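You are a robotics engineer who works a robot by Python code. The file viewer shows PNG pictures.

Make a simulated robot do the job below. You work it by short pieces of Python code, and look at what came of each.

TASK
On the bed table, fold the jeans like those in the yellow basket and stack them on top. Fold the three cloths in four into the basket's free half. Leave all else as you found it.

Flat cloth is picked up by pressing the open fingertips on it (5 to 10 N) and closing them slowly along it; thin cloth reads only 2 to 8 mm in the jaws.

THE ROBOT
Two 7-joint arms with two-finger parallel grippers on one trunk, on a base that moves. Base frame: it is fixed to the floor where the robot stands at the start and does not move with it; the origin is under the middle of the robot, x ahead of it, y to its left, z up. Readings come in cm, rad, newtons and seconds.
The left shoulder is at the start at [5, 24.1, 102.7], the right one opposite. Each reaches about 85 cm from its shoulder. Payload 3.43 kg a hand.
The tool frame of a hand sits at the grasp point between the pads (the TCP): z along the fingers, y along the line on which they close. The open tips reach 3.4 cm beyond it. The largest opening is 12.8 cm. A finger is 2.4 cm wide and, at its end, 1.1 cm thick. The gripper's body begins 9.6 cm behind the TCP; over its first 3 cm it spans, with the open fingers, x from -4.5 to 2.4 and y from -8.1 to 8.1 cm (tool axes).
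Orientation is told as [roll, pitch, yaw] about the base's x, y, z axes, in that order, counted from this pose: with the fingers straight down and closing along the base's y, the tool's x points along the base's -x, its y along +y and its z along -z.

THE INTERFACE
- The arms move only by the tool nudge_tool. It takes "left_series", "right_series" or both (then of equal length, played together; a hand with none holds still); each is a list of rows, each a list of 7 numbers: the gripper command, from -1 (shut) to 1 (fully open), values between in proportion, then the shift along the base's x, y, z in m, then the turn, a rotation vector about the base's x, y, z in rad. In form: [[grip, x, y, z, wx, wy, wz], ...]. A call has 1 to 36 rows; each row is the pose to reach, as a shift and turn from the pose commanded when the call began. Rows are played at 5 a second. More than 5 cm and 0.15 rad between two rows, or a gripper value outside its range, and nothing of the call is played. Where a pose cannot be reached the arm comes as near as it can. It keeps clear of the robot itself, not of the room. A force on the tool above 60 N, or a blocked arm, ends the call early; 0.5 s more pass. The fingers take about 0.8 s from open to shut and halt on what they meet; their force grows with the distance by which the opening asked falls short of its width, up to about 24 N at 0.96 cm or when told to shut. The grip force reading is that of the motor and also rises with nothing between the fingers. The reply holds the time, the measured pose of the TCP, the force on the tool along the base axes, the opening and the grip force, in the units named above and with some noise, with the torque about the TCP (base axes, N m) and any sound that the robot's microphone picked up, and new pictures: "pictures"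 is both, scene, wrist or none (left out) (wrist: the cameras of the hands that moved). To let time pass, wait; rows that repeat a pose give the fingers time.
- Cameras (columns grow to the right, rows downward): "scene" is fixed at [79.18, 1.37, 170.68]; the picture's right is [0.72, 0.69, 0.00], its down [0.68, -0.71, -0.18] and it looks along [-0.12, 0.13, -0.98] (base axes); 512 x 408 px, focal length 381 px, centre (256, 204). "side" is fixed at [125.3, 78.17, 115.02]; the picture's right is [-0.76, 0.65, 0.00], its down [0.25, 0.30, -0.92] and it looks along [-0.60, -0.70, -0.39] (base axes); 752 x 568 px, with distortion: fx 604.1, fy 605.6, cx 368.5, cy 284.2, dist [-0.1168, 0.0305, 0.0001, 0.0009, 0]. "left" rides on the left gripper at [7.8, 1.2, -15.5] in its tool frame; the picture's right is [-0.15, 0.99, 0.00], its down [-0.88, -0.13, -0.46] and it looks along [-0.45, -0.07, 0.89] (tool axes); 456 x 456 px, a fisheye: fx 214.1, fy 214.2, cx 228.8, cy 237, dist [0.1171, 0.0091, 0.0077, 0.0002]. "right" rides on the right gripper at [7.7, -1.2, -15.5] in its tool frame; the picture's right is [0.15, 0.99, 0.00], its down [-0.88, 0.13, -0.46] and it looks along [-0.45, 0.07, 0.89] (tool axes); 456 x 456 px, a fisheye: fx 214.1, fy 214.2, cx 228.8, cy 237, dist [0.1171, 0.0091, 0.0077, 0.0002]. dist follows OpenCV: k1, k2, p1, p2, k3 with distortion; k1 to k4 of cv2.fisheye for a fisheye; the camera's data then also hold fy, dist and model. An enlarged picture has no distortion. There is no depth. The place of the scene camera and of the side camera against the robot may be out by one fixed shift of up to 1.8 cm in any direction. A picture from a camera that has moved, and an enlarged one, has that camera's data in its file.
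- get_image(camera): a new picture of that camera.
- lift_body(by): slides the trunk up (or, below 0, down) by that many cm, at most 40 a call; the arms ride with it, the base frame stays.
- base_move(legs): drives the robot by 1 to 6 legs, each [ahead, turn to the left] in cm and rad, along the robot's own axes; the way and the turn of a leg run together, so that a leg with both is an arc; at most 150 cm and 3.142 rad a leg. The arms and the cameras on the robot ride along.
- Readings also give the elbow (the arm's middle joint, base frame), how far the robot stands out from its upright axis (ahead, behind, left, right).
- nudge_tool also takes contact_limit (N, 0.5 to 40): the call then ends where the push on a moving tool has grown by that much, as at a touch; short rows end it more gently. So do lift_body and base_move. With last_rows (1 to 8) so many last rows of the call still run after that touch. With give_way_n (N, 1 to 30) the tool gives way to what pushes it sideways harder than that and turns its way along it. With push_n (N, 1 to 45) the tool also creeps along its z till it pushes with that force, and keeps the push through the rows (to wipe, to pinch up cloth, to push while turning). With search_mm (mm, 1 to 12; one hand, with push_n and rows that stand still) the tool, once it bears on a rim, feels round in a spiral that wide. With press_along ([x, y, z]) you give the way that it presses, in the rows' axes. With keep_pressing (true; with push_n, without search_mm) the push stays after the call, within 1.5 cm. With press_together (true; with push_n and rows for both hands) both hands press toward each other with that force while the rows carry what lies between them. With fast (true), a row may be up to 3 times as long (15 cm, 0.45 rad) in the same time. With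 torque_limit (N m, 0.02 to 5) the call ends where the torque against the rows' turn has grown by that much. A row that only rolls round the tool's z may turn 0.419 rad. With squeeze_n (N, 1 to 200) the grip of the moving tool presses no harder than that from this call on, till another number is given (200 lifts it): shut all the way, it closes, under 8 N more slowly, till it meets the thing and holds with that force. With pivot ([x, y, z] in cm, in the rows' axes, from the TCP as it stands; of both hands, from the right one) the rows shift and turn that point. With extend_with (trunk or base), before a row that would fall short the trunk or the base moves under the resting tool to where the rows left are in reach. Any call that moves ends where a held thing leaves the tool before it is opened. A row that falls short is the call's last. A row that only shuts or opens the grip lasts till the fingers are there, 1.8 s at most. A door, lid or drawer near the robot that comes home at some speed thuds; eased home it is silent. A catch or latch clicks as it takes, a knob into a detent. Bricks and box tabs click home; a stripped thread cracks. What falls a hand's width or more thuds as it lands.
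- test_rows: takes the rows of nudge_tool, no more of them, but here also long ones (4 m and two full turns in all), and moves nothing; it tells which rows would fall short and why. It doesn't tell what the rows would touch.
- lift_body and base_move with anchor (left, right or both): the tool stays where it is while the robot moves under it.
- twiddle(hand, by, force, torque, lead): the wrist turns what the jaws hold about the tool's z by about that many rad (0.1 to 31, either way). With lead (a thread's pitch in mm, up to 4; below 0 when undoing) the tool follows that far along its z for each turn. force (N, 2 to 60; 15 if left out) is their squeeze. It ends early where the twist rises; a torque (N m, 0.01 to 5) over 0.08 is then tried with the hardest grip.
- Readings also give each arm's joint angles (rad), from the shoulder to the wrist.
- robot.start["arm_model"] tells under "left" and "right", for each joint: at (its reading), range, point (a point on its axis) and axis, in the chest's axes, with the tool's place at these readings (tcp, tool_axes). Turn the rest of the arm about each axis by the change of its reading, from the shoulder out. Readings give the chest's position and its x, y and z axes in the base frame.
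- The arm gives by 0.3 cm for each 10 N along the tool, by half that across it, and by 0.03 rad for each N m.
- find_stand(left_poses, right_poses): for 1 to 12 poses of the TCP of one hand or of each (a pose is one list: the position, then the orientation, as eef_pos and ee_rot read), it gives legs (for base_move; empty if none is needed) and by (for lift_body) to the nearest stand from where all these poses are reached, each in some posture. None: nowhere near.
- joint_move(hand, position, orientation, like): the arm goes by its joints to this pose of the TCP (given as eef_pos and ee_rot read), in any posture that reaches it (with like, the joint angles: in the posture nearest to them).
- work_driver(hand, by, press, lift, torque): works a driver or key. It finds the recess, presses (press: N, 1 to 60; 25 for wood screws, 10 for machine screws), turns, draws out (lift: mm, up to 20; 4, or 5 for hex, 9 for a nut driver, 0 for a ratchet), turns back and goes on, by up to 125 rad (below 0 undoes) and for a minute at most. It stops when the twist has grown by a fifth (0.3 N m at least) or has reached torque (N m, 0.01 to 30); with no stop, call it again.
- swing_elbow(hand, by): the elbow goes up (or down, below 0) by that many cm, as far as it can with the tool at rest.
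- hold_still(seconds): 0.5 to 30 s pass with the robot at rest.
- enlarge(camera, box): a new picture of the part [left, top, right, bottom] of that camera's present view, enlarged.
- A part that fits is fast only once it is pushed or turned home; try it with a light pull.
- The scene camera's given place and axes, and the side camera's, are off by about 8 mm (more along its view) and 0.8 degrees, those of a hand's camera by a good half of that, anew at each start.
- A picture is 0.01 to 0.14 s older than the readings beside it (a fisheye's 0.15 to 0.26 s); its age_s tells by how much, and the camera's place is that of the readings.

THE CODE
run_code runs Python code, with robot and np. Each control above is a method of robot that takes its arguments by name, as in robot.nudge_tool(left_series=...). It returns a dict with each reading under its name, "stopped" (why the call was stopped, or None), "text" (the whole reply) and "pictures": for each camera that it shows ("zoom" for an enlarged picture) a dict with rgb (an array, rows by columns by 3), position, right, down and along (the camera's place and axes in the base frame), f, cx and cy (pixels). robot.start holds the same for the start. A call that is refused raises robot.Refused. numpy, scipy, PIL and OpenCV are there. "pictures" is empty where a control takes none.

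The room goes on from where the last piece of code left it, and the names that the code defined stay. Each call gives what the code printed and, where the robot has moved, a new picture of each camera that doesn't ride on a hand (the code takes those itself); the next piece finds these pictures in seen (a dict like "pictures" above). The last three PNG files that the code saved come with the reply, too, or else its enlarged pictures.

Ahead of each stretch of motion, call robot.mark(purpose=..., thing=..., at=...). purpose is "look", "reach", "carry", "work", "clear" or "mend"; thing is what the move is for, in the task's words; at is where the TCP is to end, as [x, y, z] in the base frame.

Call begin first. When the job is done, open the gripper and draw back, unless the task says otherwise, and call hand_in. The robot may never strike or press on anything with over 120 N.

Request:
begin()

```text
The code runs in /workdir/runs/start0.
time: 0.0
left_eef_pos: [45.8, 26.5, 91.01]
left_ee_rot: [0.0, 0.0, 0.0]
left_wrist_force: [0.0, 0.0, 0.0]
left_ft_torque: [0.0, 0.0, 0.0]
left_finger_gap: 12.79
left_grip_force: 0.0
left_joint angles: [1.963, 0.899, -1.716, 1.731, 1.838, -1.695, 0.833]
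left_elbow: [24.4, 47.2, 110.4]
right_eef_pos: [42.83, -10.24, 92.57]
right_ee_rot: [0.0, 0.0, 0.0]
right_wrist_force: [0.0, 0.0, 0.0]
right_ft_torque: [0.0, 0.0, 0.0]
right_finger_gap: 12.79
right_grip_force: 0.1
right_joint angles: [1.888, 0.517, -1.539, 1.735, -1.264, 1.709, -1.897]
right_elbow: [31.5, -37.7, 111.5]
trunk travel left (down, up): [-19.8, 20.3]
robot x, y, heading: [-0.27, 0.29, 0.002]
stands out: [51.0, 28.0, 54.0, 44.0]
chest position: [0.0, 0.0, 102.66]
chest axes: [[1.0, 0.0, 0.0], [0.0, 1.0, 0.0], [0.0, 0.0, 1.0]]
at 0 s; pictures: scene, side
```

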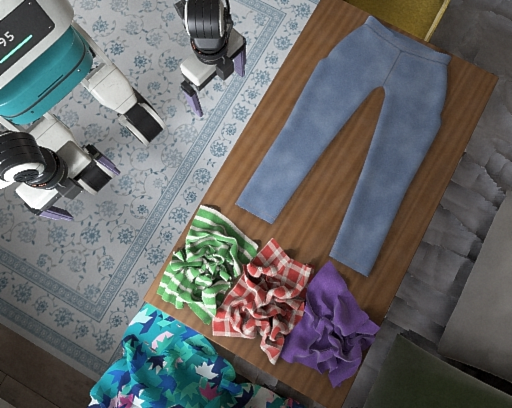

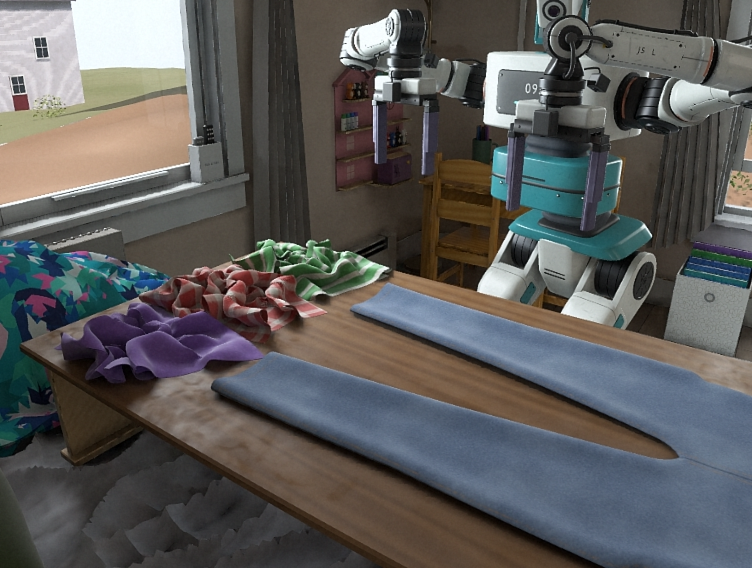

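```python
print(robot.start.keys())
print(robot.start['arm_model'])
from PIL import Image
for c in ['left','right']:
    r=robot.get_image(camera=c)
    p=r['pictures'][c]
    print({k:v for k,v in p.items() if k!='rgb'})
    Image.fromarray(p['rgb']).resize((912,912),Image.LANCZOS).save(f'{c}.png')
for c,p in robot.start['pictures'].items():
    print(c,{k:v for k,v in p.items() if k!='rgb'})
Image.fromarray(robot.start['pictures']['scene']['rgb']).resize((1536,1224),Image.LANCZOS).save('scene.png')
```

```text
dict_keys(['stopped', 'text', 'time', 'left_eef_pos', 'left_ee_rot', 'left_wrist_force', 'left_ft_torque', 'left_finger_gap', 'left_grip_force', 'left_joint angles', 'left_elbow', 'right_eef_pos', 'right_ee_rot', 'right_wrist_force', 'right_ft_torque', 'right_finger_gap', 'right_grip_force', 'right_joint angles', 'right_elbow', 'trunk travel left (down, up)', 'robot x, y, heading', 'stands out', 'chest position', 'chest axes', 'pictures', 'arm_model'])
{'left': {'at': [1.96402, 0.89937, -1.71514, 1.73189, 1.83748, -1.69437, 0.832], 'range': [[-1.15192, 2.96706], [-0.40143, 2.56563], [-2.56563, 2.56563], [0.03491, 2.51327], [-2.86234, 2.86234], [-2.00713, 2.00713], [-3.00197, 3.00197]], 'point': [[5.0, 17.67, 0.0], [5.0, 24.11, 0.0], [10.34, 31.4, 2.22], [24.35, 47.16, 7.72], [32.15, 41.47, 9.43], [45.8, 26.51, 11.95], [45.8, 26.51, 6.45]], 'axis': [[0.0, -1.0, 0.0], [-0.3831, 0.0, 0.9237], [-0.5746, -0.783, -0.2383], [0.2751, 0.0895, -0.9572], [-0.6687, 0.7331, -0.1236], [-0.7388, -0.6739, 0.0001], [-0.0002, 0.0003, 1.0]], 'slides': [False, False, False, False, False, False, False], 'tcp': [45.8, 26.5, -11.65], 'tool_axes': [[-1.0, -0.0007, -0.0002], [-0.0007, 1.0, -0.0003], [0.0002, -0.0003, -1.0]]}, 'right': {'at': [1.8888, 0.51697, -1.53955, 1.73503, -1.26414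, 1.70833, -1.8977], 'range': [[-1.15192, 2.96706], [-0.40143, 2.56563], [-2.56563, 2.56563], [0.03491, 2.51327], [-2.86234, 2.86234], [-2.00713, 2.00713], [-3.00197, 3.00197]], 'point': [[5.0, -17.68, 0.0], [5.0, -24.12, 0.0], [12.68, -28.71, 2.53], [31.52, -37.7, 8.8], [36.35, -29.39, 10.71], [42.84, -10.25, 13.51], [42.84, -10.25, 8.01]], 'axis': [[0.0, -1.0, 0.0], [0.3127, 0.0, -0.9498], [0.8257, -0.4943, 0.2719], [-0.3273, -0.0272, 0.9445], [0.3183, 0.938, 0.1373], [-0.947, 0.3212, 0.0007], [-0.0006, 0.0003, -1.0]], 'slides': [False, False, False, False, False, False, False], 'tcp': [42.83, -10.24, -10.09], 'tool_axes': [[-1.0, 0.0001, 0.0006], [0.0001, 1.0, 0.0003], [-0.0006, 0.0003, -1.0]]}}
{'position': array([ 38.05,  27.62, 106.57]), 'right': array([1.447e-01, 9.894e-01, 1.000e-04]), 'down': array([ 0.881 , -0.1289,  0.4554]), 'along': array([ 0.4506, -0.0658, -0.8903]), 'f': 214.1, 'cx': 228.8, 'cy': 237.0, 'fy': 214.2, 'dist': array([0.1171, 0.0091, 0.0077, 0.0002]), 'model': 'fisheye', 'age_s': 0.24}
{'position': array([ 35.07, -11.34, 108.11]), 'right': array([-0.1472,  0.9891,  0.0011]), 'down': array([0.881 , 0.1305, 0.4548]), 'along': array([ 0.4497,  0.0679, -0.8906]), 'f': 214.1, 'cx': 228.8, 'cy': 237.0, 'fy': 214.2, 'dist': array([0.1171, 0.0091, 0.0077, 0.0002]), 'model': 'fisheye', 'age_s': 0.207}
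scene {'position': array([ 79.18,   1.37, 170.68]), 'right': array([0.7224, 0.6914, 0.    ]), 'down': array([ 0.6804, -0.7109, -0.1778]), 'along': array([-0.123 ,  0.1285, -0.9841]), 'f': 380.9, 'cx': 256.0, 'cy': 204.0, 'age_s': 0.062}
right {'position': array([ 35.07, -11.34, 108.11]), 'right': array([-0.1472,  0.9891,  0.0011]), 'down': array([0.881 , 0.1305, 0.4548]), 'along': array([ 0.4497,  0.0679, -0.8906]), 'f': 214.1, 'cx': 228.8, 'cy': 237.0, 'fy': 214.2, 'dist': array([0.1171, 0.0091, 0.0077, 0.0002]), 'model': 'fisheye', 'age_s': 0.207}
left {'position': array([ 38.05,  27.62, 106.57]), 'right': array([1.447e-01, 9.894e-01, 1.000e-04]), 'down': array([ 0.881 , -0.1289,  0.4554]), 'along': array([ 0.4506, -0.0658, -0.8903]), 'f': 214.1, 'cx': 228.8, 'cy': 237.0, 'fy': 214.2, 'dist': array([0.1171, 0.0091, 0.0077, 0.0002]), 'model': 'fisheye', 'age_s': 0.24}
side {'position': array([125.3 ,  78.17, 115.02]), 'right': array([-0.7627,  0.6468,  0.    ]), 'down': array([ 0.2522,  0.2974, -0.9208]), 'along': array([-0.5956, -0.7023, -0.39  ]), 'f': 604.1, 'cx': 368.5, 'cy': 284.2, 'fy': 605.6, 'dist': array([-1.168e-01,  3.050e-02,  1.000e-04,  9.000e-04,  0.000e+00]), 'model': 'radial', 'age_s': 0.052}
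at 0 s; pictures: left.png, right.png, scene.png
```

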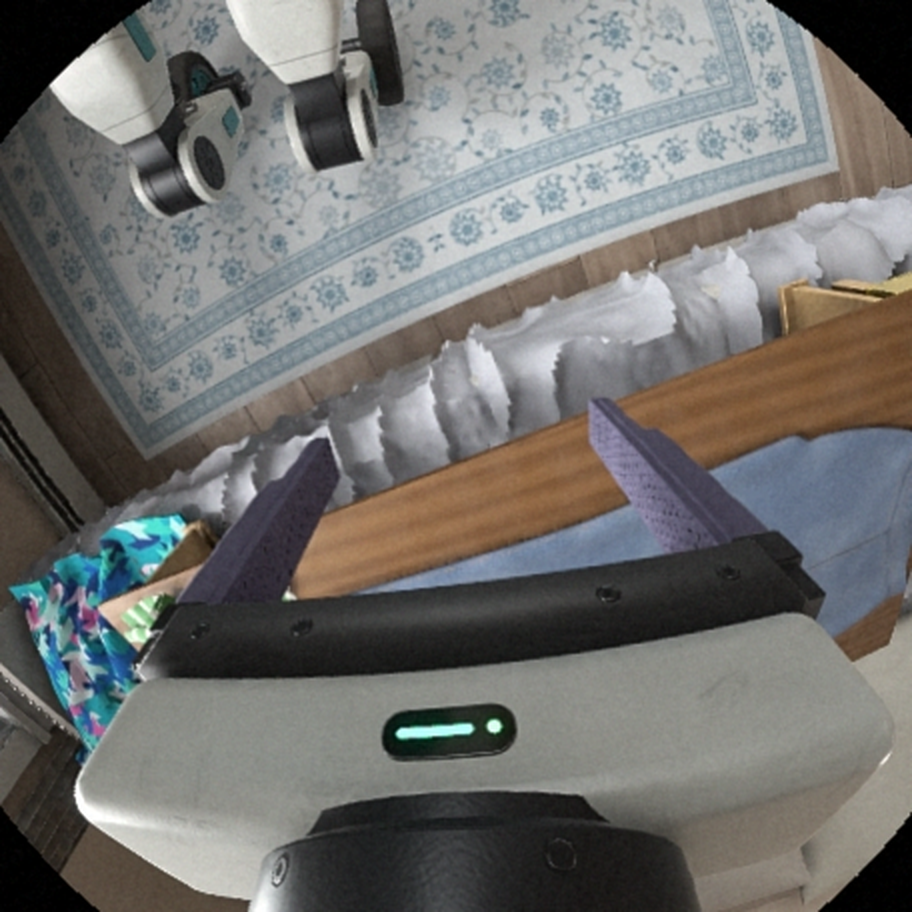

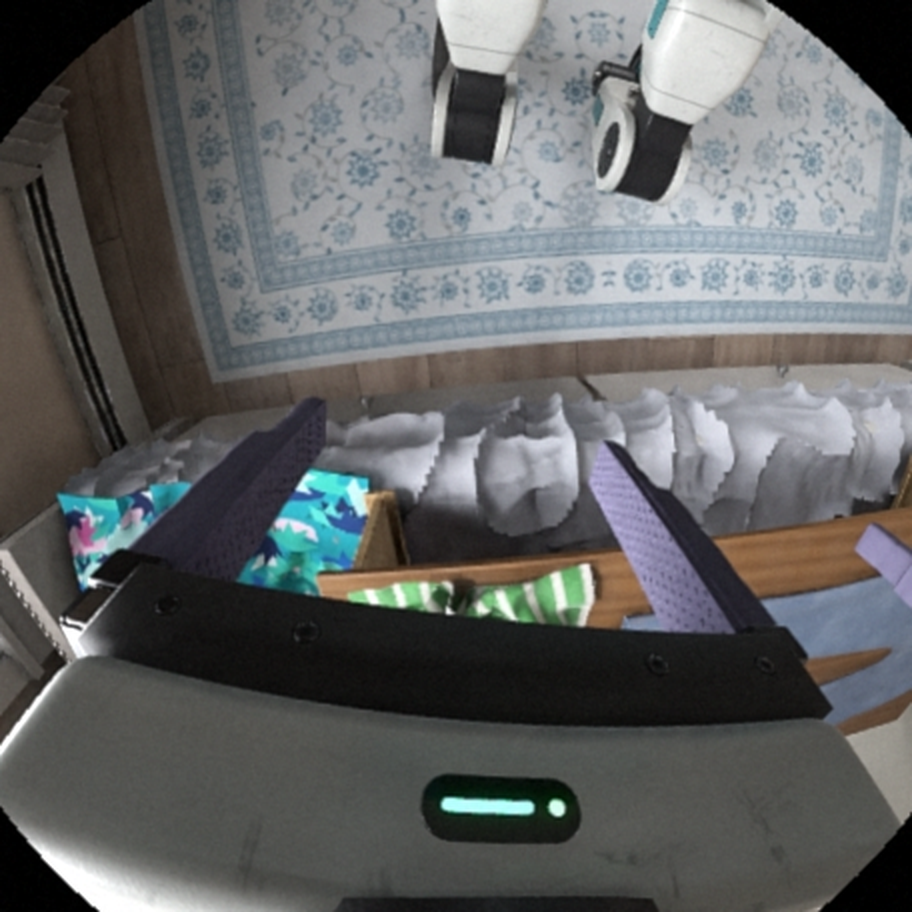

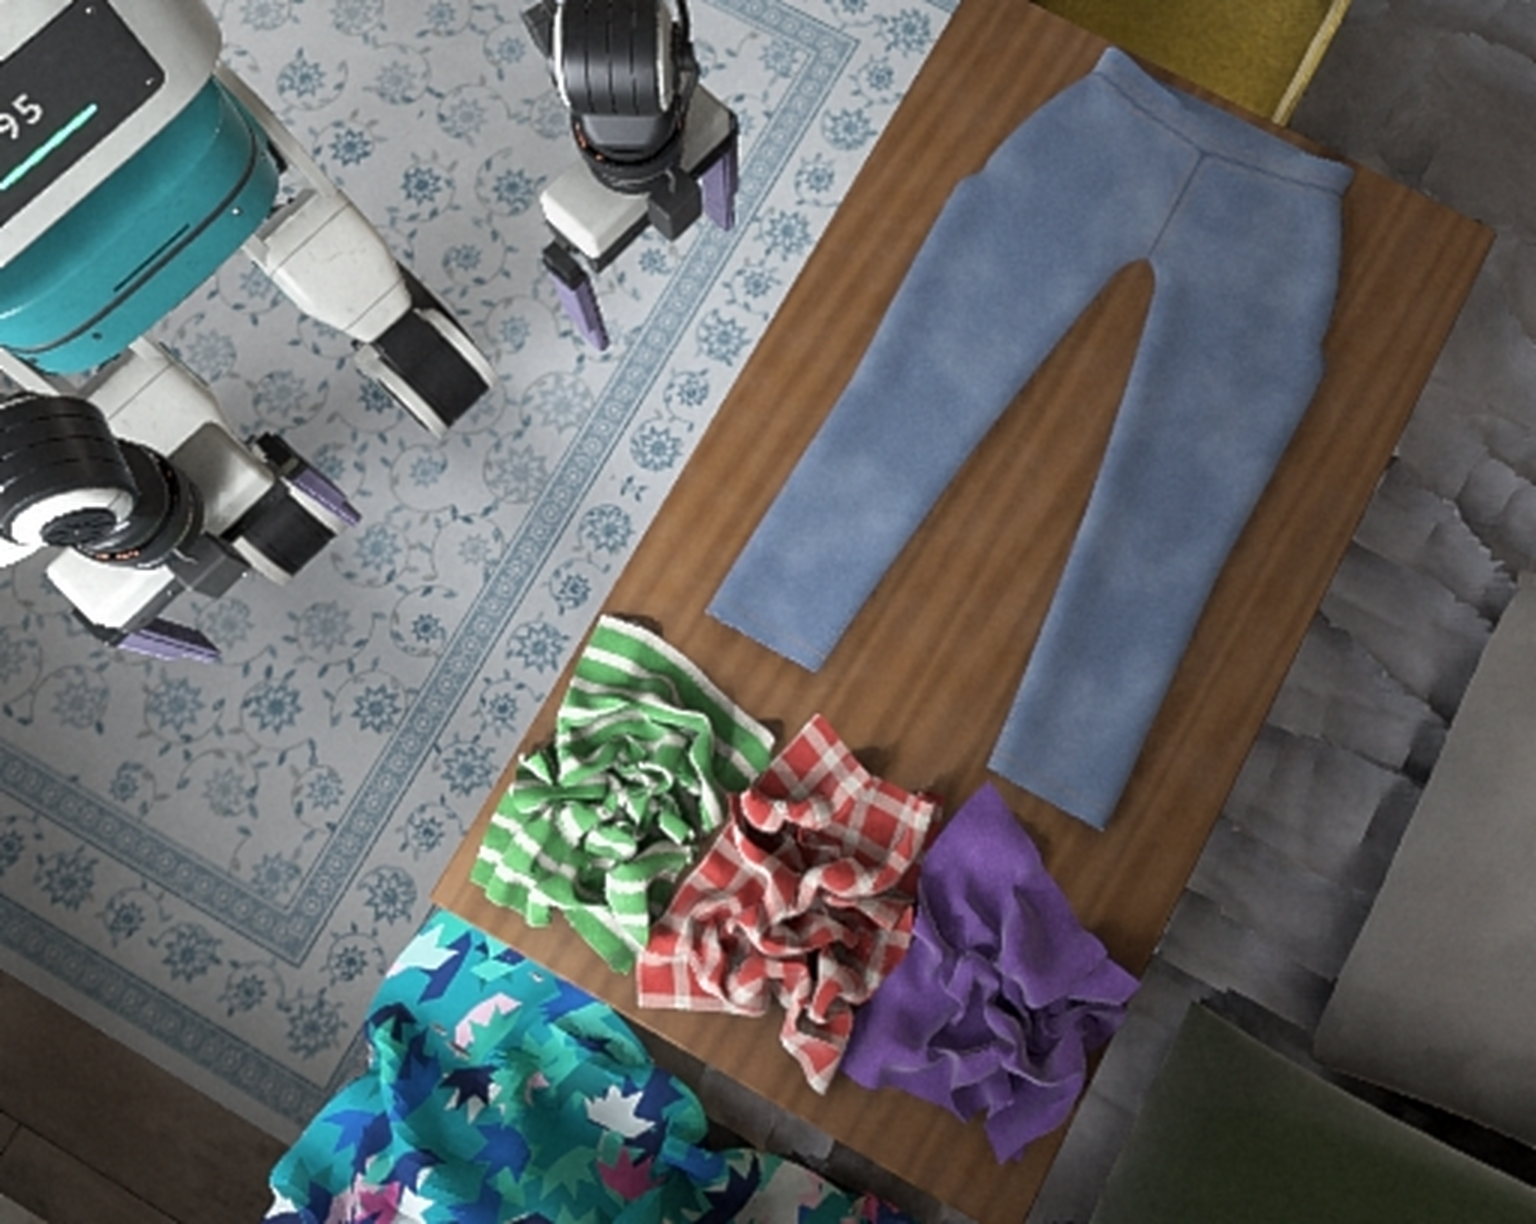

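```python
import cv2
from PIL import Image, ImageDraw
from scipy.spatial.transform import Rotation as Rot
def ray(p,u,v):
    f=p['f']; fy=p.get('fy',f); m=p.get('model')
    if m=='fisheye':
        K=np.array([[f,0,p['cx']],[0,fy,p['cy']],[0,0,1.]])
        xd=(u-p['cx'])/f; yd=(v-p['cy'])/fy; td=np.hypot(xd,yd); k=p['dist']; t=td
        for i in range(30):
            t=t-(t*(1+k[0]*t**2+k[1]*t**4+k[2]*t**6+k[3]*t**8)-td)/(1+3*k[0]*t**2+5*k[1]*t**4+7*k[2]*t**6+9*k[3]*t**8)
        s=np.sin(t)/max(td,1e-9); d=np.array([xd*s,yd*s,np.cos(t)])
    elif m=='radial':
        K=np.array([[f,0,p['cx']],[0,fy,p['cy']],[0,0,1.]])
        q=cv2.undistortPoints(np.array([[[u,v]]],float),K,np.array(p['dist'],float))[0,0]; d=np.array([q[0],q[1],1])
    else: d=np.array([(u-p['cx'])/f,(v-p['cy'])/fy,1])
    w=d[0]*np.array(p['right'])+d[1]*np.array(p['down'])+d[2]*np.array(p['along'])
    return np.array(p['position'],float),w/np.linalg.norm(w)
def onz(p,u,v,z):
    o,d=ray(p,u,v); return o+d*(z-o[2])/d[2]
def proj(p,P):
    P=np.atleast_2d(np.array(P,float))-np.array(p['position'])
    x=P@np.array(p['right']); y=P@np.array(p['down']); z=P@np.array(p['along'])
    f=p['f']; fy=p.get('fy',f); m=p.get('model')
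    if m=='fisheye':
        r=np.hypot(x,y); t=np.arctan2(r,z); k=p['dist']
        td=t*(1+k[0]*t**2+k[1]*t**4+k[2]*t**6+k[3]*t**8); a=x/np.maximum(r,1e-9)*td; b=y/np.maximum(r,1e-9)*td
    elif m=='radial':
        a=x/z;b=y/z;r2=a*a+b*b;k=p['dist'];s=1+k[0]*r2+k[1]*r2*r2+k[4]*r2**3
        a,b=a*s+2*k[2]*a*b+k[3]*(r2+2*a*a), b*s+k[2]*(r2+2*b*b)+2*k[3]*a*b
    else: a=x/z;b=y/z
    return np.stack([a*f+p['cx'],b*fy+p['cy']],-1)
def tri(*obs):
    A=np.zeros((3,3));b=np.zeros(3);rs=[]
    for p,u,v in obs:
        o,d=ray(p,u,v);M=np.eye(3)-np.outer(d,d);A+=M;b+=M@o;rs.append((o,M))
    X=np.linalg.solve(A,b); return X,[round(float(np.linalg.norm(M@(X-o))),2) for o,M in rs]
np.set_printoptions(precision=2,suppress=True)
S0=robot.start['pictures']['scene'];D0=robot.start['pictures']['side']
for n,a,b in [('hem near out',(706/3,611/3),(386,285)),('hem near in',(818/3,672/3),(351,309)),('hem far in',(988/3,767/3),(272,352)),('hem far out',(1104/3,830/3),(211,387)),('crotch',(1143/3,259/3),(680,458)),('tablecorner',(1010/3,1250/3),(20,344))]:
    print(n,tri((S0,*a),(D0,*b)))
Image.fromarray(D0['rgb']).resize((1504,1136),Image.LANCZOS).save('side.png')
r=robot.enlarge(camera='scene',box=[320,0,480,100]); Image.fromarray(r['pictures']['zoom']['rgb']).save('z1.png'); print(r['pictures']['zoom']['rgb'].shape, r['text'])
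```

```text
hem near out (array([63.62, 10.1 , 76.02]), [0.13, 0.13])
hem near in (array([73.75, 13.05, 75.76]), [0.14, 0.14])
hem far in (array([89.63, 16.79, 75.71]), [0.29, 0.29])
hem far out (array([99.91, 19.52, 75.78]), [0.32, 0.32])
crotch (array([68.91, 61.55, 74.23]), [0.5, 0.5])
tablecorner (array([115.82,  -9.53,  74.78]), [0.34, 0.34])
(408, 512, 3) 3.20 times; it has an f, cx and cy of its own
at 0 s; pictures: side.png, z1.png
```

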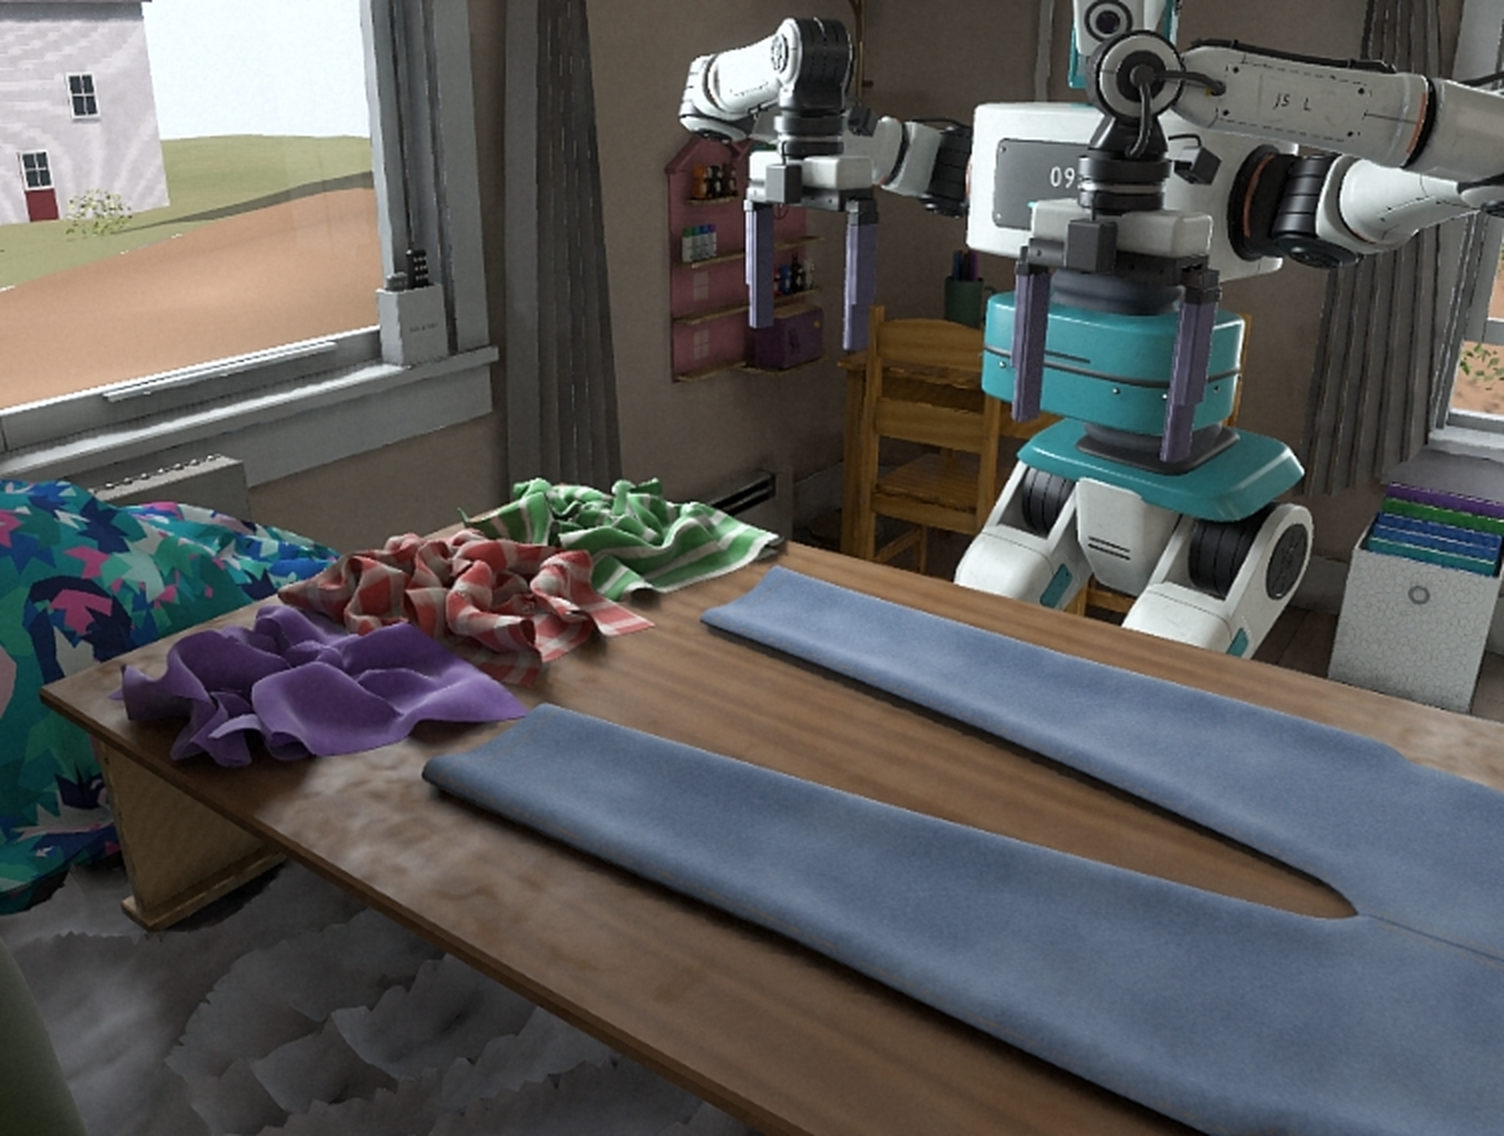

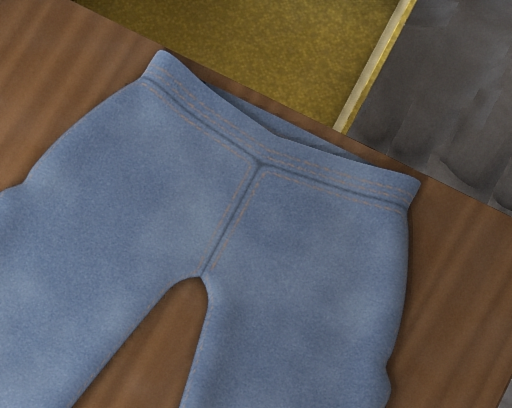

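```python
ZT=74.3
for n,(u,v) in dict(nearR=(433,903),near2=(960,0),farL=(1494,232),far2=(1027,1224),endL=(1035,0),endR=(925,1224),waistN=(1112,47),waistF=(1355,168),waistC=(1207,150),hipN=(960,180),hipF=(1324,360),crotch=(1143,259),bask=(1280,122),bask2=(1345,0)).items():
    print(n,onz(S0,u/3,v/3,ZT))
```

```text
nearR [ 64.06 -22.53  74.3 ]
near2 [39.49 69.18 74.3 ]
farL [90.61 85.16 74.3 ]
far2 [115.36  -7.16  74.3 ]
endL [44.63 74.1  74.3 ]
endR [109.6  -12.67  74.3 ]
waistN [53.16 75.38 74.3 ]
waistF [77.47 81.41 74.3 ]
waistC [66.44 73.38 74.3 ]
hipN [51.97 55.34 74.3 ]
hipF [87.18 64.78 74.3 ]
crotch [69.21 61.01 74.3 ]
bask [69.51 80.26 74.3 ]
bask2 [65.88 94.44 74.3 ]
at 0 s; pictures: none, as the robot has not moved
```

```python
TH=np.radians(15.0)
RT=np.array([[np.cos(TH),-np.sin(TH),0],[np.sin(TH),np.cos(TH),0],[0,0,1]])
def T2B(p): return np.array(p,float)@RT.T
def B2T(p): return np.array(p,float)@RT
def ortho(p,z=None,a=(45,120),b=(-50,70),s=10,name=None,grid=10,pts=()):
    # picture: up = +a (away from robot), left = +b
    z=ZT if z is None else z
    H=int((a[1]-a[0])*s);W=int((b[1]-b[0])*s)
    A,B=np.meshgrid(a[1]-(np.arange(H)+.5)/s,b[1]-(np.arange(W)+.5)/s,indexing='ij')
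    P=T2B(np.stack([A.ravel(),B.ravel(),np.full(A.size,z)],-1))
    uv=proj(p,P).astype(np.float32).reshape(H,W,2)
    im=Image.fromarray(cv2.remap(p['rgb'],uv[...,0]-.5,uv[...,1]-.5,cv2.INTER_CUBIC))
    d=ImageDraw.Draw(im,'RGBA')
    if grid:
        for x in range(int(np.ceil(a[0]/grid))*grid,int(a[1])+1,grid):
            y=(a[1]-x)*s; d.line([0,y,W,y],fill=(255,255,255,70)); d.text((2,y+1),str(x),fill=(255,255,0))
        for x in range(int(np.ceil(b[0]/grid))*grid,int(b[1])+1,grid):
            y=(b[1]-x)*s; d.line([y,0,y,H],fill=(255,255,255,70)); d.text((y+2,2),str(x),fill=(255,255,0))
    for q in pts:
        x=(b[1]-q[1])*s;y=(a[1]-q[0])*s; d.ellipse([x-4,y-4,x+4,y+4],outline=(255,0,255),width=2)
    if name: im.save(name)
    return im
ortho(S0,name='o.png',b=(-50,80),s=11)
L0=robot.start['pictures']['left'];R0=robot.start['pictures']['right']
ortho(L0,z=0,a=(-40,110),b=(-90,140),s=5,name='o2.png')
ortho(R0,z=0,a=(-40,110),b=(-120,110),s=5,name='o3.png')
```

```text
at 0 s; pictures: o.png, o2.png, o3.png
```

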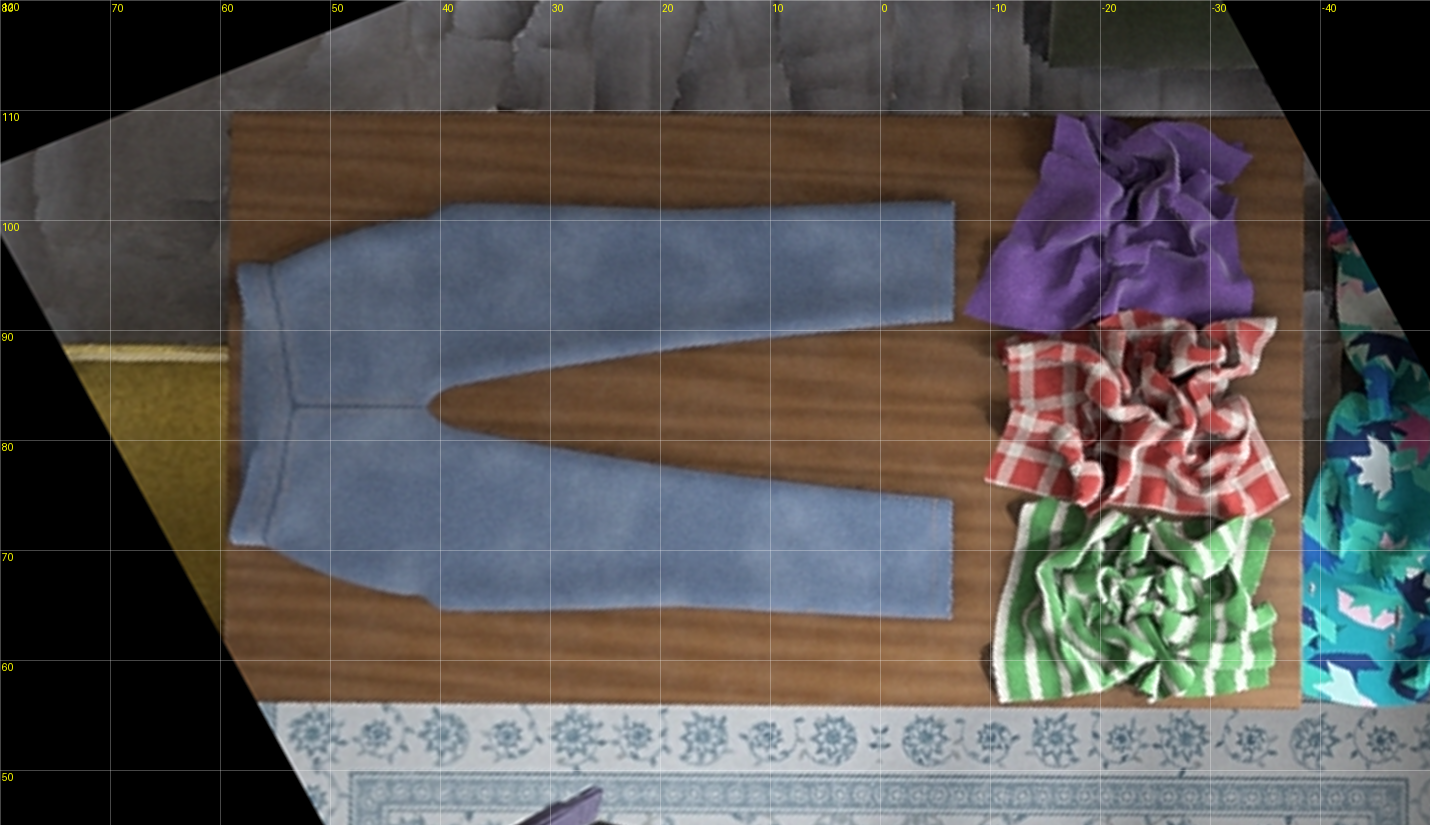

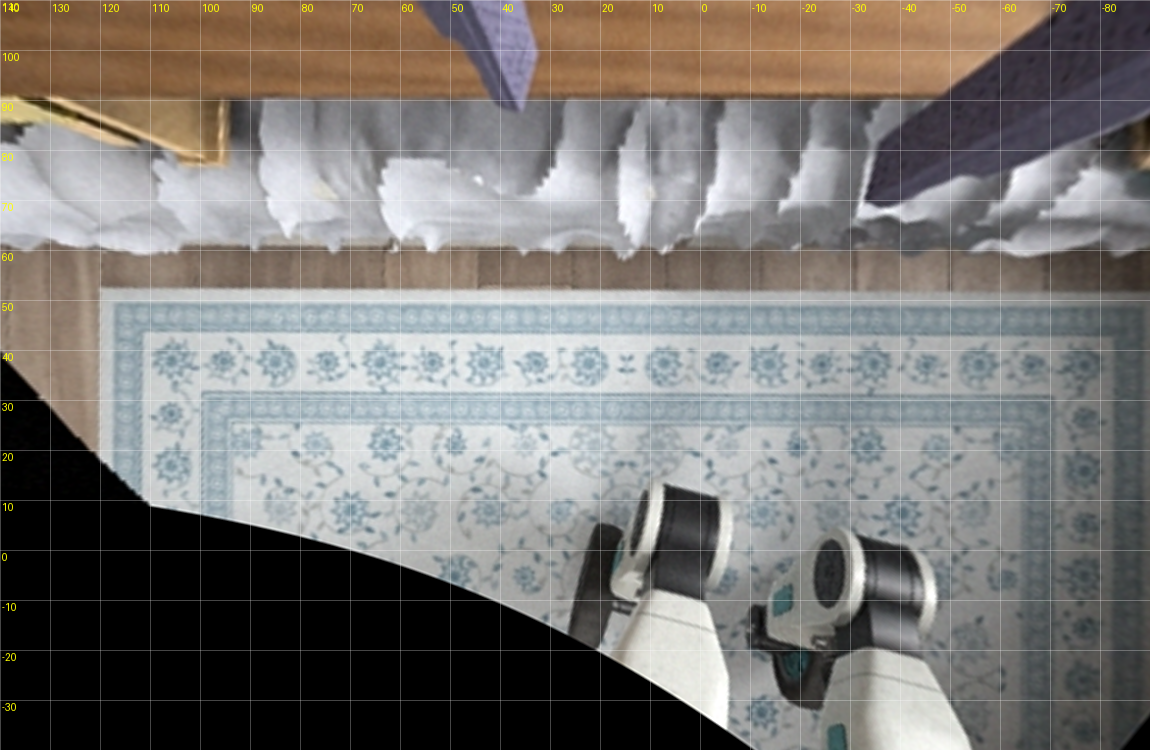

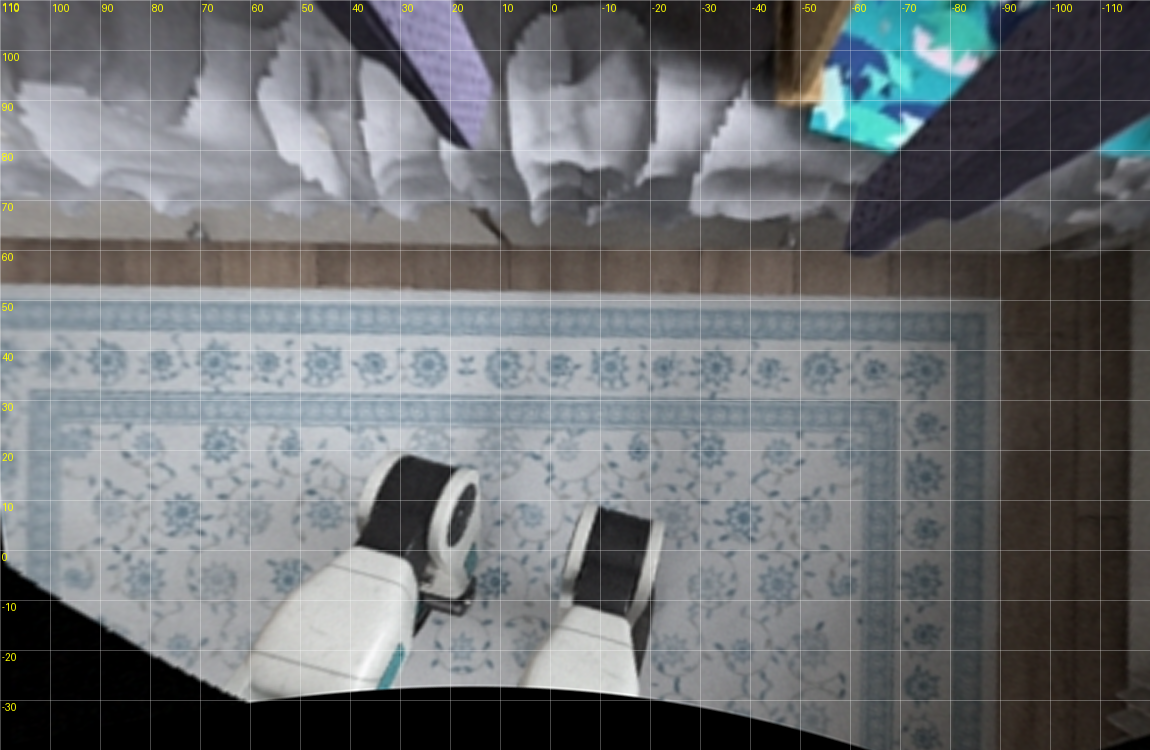

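```python
print('left knee',tri((L0,333/2,130/2),(R0,648/2,165/2),(S0,440/3,375/3)))
print('right knee',tri((L0,170/2,190/2),(R0,474/2,125/2),(S0,285/3,535/3)))
for z in (20,30,40,50):
    print(z,onz(L0,338/2,168/2,z),onz(R0,645/2,200/2,z),onz(S0,468/3,408/3,z))
print('bed', [B2T(onz(L0,620/2,275/2,z)) for z in (30,40,50)])
print('basket corner', [B2T(onz(L0,880/2,283/2,z)) for z in (50,60,70)])
print('leg', [B2T(onz(L0,785/2,285/2,z)) for z in (45,50,55)], [B2T(onz(R0,392/2,492/2,z)) for z in (45,50,55)])
r=robot.enlarge(camera='left',box=[356,100,456,200]); Image.fromarray(r['pictures']['zoom']['rgb']).save('z1.png')
def pose(a,b,z,yaw=0,pitch=0): 
    R=Rot.from_euler('z',TH+yaw)*Rot.from_euler('y',-pitch)
    return list(T2B([a,b,z]))+list(R.as_euler('xyz'))
for pit in (0,0.3,0.5):
    try:
        r=robot.find_stand(left_poses=[pose(94,55,77.7,0,pit)],right_poses=[pose(97,-3,77.7,0,pit)]); print(pit,r['text'])
    except Exception as e: print(e)
```

```text
left knee (array([15.68, 12.94, 41.77]), [1.11, 0.49, 1.21])
right knee (array([ 16.64, -12.83,  42.02]), [1.4, 1.51, 1.13])
20 [16.38  8.64 20.  ] [15.54 22.43 20.  ] [10.49 13.06 20.  ]
30 [18.88 10.84 30.  ] [17.75 18.6  30.  ] [15.05 12.29 30.  ]
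40 [21.38 13.03 40.  ] [19.97 14.76 40.  ] [19.61 11.51 40.  ]
50 [23.89 15.22 50.  ] [22.19 10.93 50.  ] [24.17 10.73 50.  ]
bed [array([55.47, 42.47, 30.  ]), array([53.96, 39.12, 40.  ]), array([52.45, 35.78, 50.  ])]
basket corner [array([65.97, 77.01, 50.  ]), array([62.07, 66.37, 60.  ]), array([58.17, 55.73, 70.  ])]
leg [array([62.87, 63.05, 45.  ]), array([61.33, 59.3 , 50.  ]), array([59.79, 55.54, 55.  ])] [array([ 65.1, -35.1,  45. ]), array([ 62.4 , -33.91,  50.  ]), array([ 59.69, -32.71,  55.  ])]
0 legs: None
by: None
0.3 legs: None
by: None
0.5 legs: [[0.0, 1.19], [40.39, 0.0], [0.0, -0.929]]
by: 0.0
at 0 s; pictures: scene, side, z1.png
```

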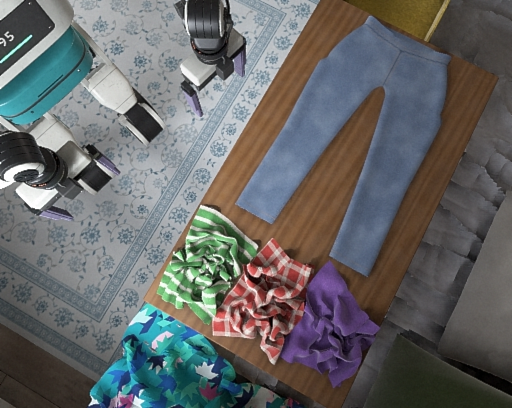

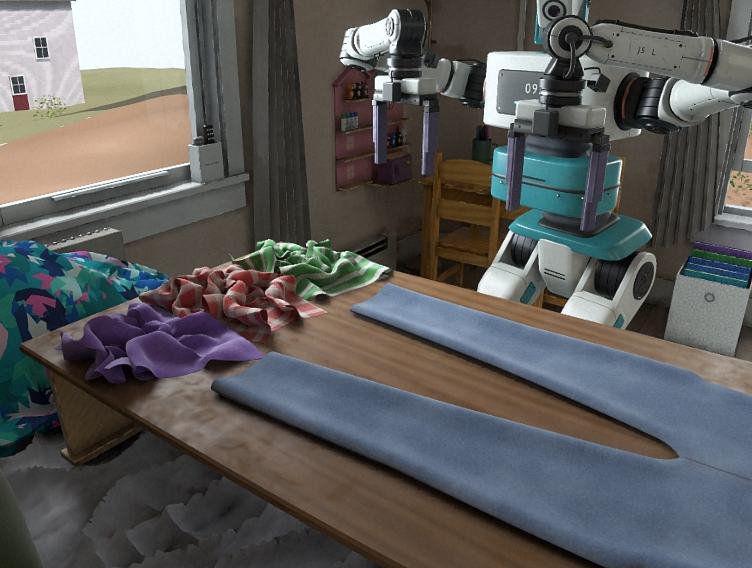

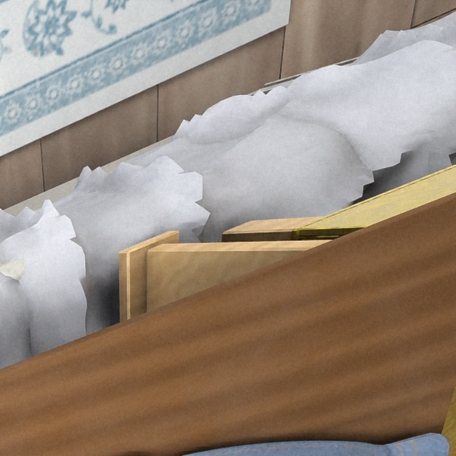

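```python
print('baseboard',onz(D0,652,312,0),'box',onz(D0,665,345,0),onz(D0,665,345,10),'chair',onz(D0,545,320,0),onz(D0,440,290,0))
AM=robot.start['arm_model']
def fk(h,q):
    m=AM[h];R=np.eye(3);t=np.zeros(3);pts=[];axs=[]
    for i in range(7):
        ax=np.array(m['axis'][i]);ax=ax/np.linalg.norm(ax);p=np.array(m['point'][i])
        pts.append(R@p+t);axs.append(R@ax)
        Ri=Rot.from_rotvec(ax*(q[i]-m['at'][i])).as_matrix()
        t=t+R@(p-Ri@p);R=R@Ri
    return R@np.array(m['tcp'])+t,R@np.array(m['tool_axes']).T,np.array(pts),np.array(axs)
RD=np.diag([-1.,1,-1])
def ik(h,P,Rm,q0=None,n=150):
    m=AM[h];q=np.array(m['at'] if q0 is None else q0,float);lo,hi=np.array(m['range']).T
    for i in range(n):
        p,R,pts,axs=fk(h,q);e=np.r_[P-p,30*Rot.from_matrix(Rm@R.T).as_rotvec()]
        if np.linalg.norm(e)<0.05:break
        J=np.vstack([np.cross(axs,p-pts).T,30*axs.T])
        dq=J.T@np.linalg.solve(J@J.T+9*np.eye(6),e);dq*=min(1,0.2/np.abs(dq).max());q=np.clip(q+dq,lo+.02,hi-.02)
    return q,np.linalg.norm(e)
pt=np.array(AM['left']['point']);print(np.linalg.norm(pt[3]-pt[1]),np.linalg.norm(pt[5]-pt[3]))
for pit in (0,.2,.35,.5,.7):
    Rm=Rot.from_euler('y',-pit).as_matrix()@RD
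    for x in range(50,90):
        if ik('left',np.array([x,27,77.7-102.7]),Rm)[1]>0.2: print(pit,x-1);break
```

```text
baseboard [-127.02  -21.96    0.  ] box [-101.02   -3.68    0.  ] [-81.34   3.44  10.  ] chair [-82.92 -49.46   0.  ] [ -71.84 -101.44    0.  ]
31.069654005154288 30.073541527395797
0 66
0.2 70
0.35 74
0.5 77
0.7 81
at 0 s; pictures: none, as the robot has not moved
```

```python
def show(r,keys=('left','right')):
    print('t',r['time'],'stopped',r['stopped'])
    for h in keys:
        R=Rot.from_euler('xyz',r[h+'_ee_rot']); Rt=Rot.from_euler('z',-TH)*R
        print(h,'T',B2T(r[h+'_eef_pos']),'rot',Rt.as_euler('xyz'),'F',B2T(r[h+'_wrist_force']),'gap',r[h+'_finger_gap'],'gf',r[h+'_grip_force'],'q',np.array(r[h+'_joint angles']))
    x,y,hd=r['robot x, y, heading']; print('robot',B2T([x,y,0])[:2],round(hd-TH,3),'chest',B2T(r['chest position']),'out',r['stands out'])
    for l in r['text'].split('\n'):
        if 'sound' in l or 'short' in l or 'heard' in l: print(l)
def shot(c,name=None,k=2):
    p=robot.get_image(camera=c)['pictures'][c]
    if name: Image.fromarray(p['rgb']).resize((p['rgb'].shape[1]*k,p['rgb'].shape[0]*k),Image.LANCZOS).save(name)
    return p
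robot.mark(purpose='reach',thing='jeans',at=list(T2B([74,54.5,91])))
r=robot.base_move(legs=[[0,np.radians(73.2)],[21.5,0],[20.35,-np.radians(58.3)]])
show(r); last=r
L1=shot('left','left.png');R1=shot('right','right.png')
```

```text
t 11.4 stopped stopped in leg 3: the robot was blocked (the scanner: something stands in the base's way); the commanded pose is now the measured one
left T [69.18 58.09 91.  ] rot [0.   0.   0.09] F [0.49 0.28 0.  ] gap 12.79 gf 0.0 q [ 1.96  0.9  -1.71  1.73  1.84 -1.7   0.83]
right T [69.63 21.22 92.56] rot [0.   0.   0.09] F [-1.75  0.05 -0.1 ] gap 12.79 gf 0.1 q [ 1.89  0.52 -1.54  1.74 -1.26  1.71 -1.9 ]
robot [25.8  27.09] 0.095 chest [ 26.03  27.48 102.66] out [51.0, 28.0, 54.0, 44.0]
at 11 s; pictures: scene, side, left.png, right.png
```

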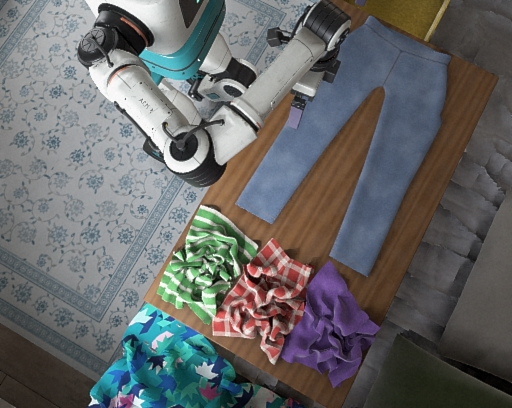

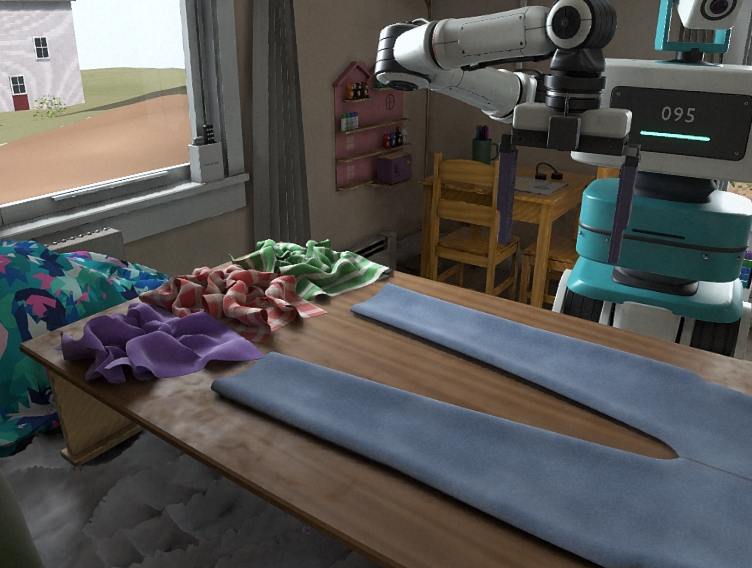

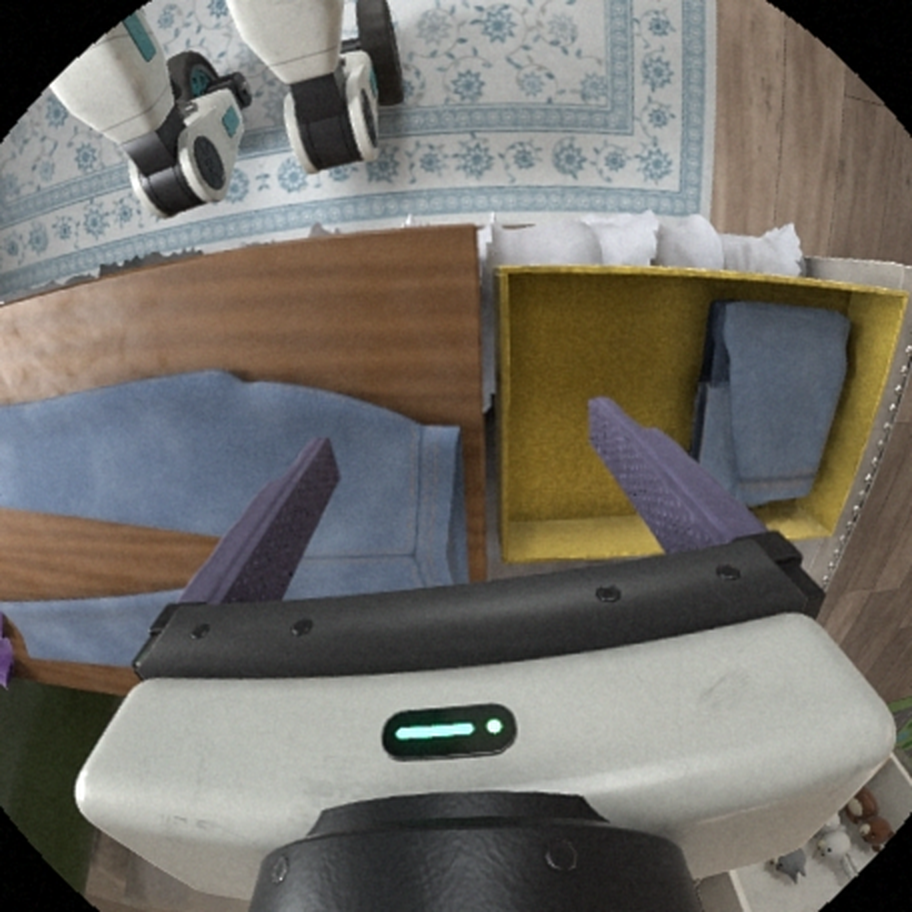

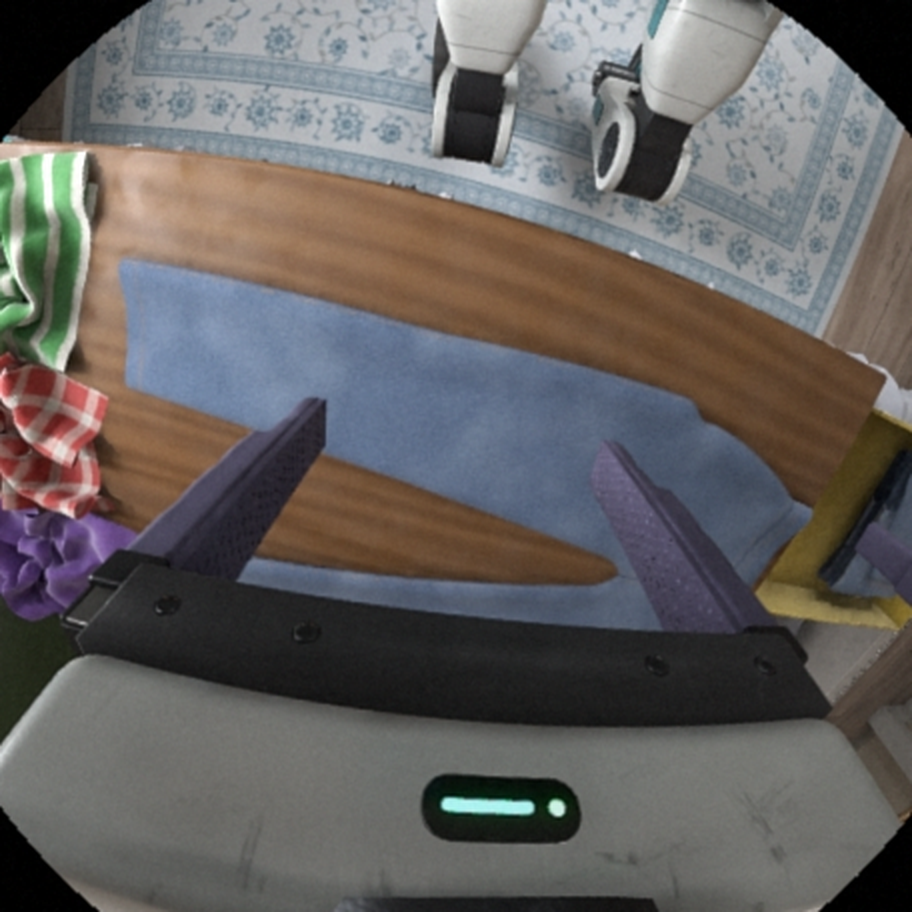

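```python
def zoom(c,box,name=None,k=2):
    p=robot.enlarge(camera=c,box=box)['pictures']['zoom']
    im=p['rgb']
    if name: Image.fromarray(im).resize((im.shape[1]*k,im.shape[0]*k),Image.LANCZOS).save(name)
    return p
Z1=zoom('left',[325,135,445,275],'z1.png')
Z2=zoom('right',[370,195,456,325],'z2.png')
Z3=zoom('left',[340,140,400,215],'z3.png')
```

```text
at 11 s; pictures: z1.png, z2.png, z3.png
```

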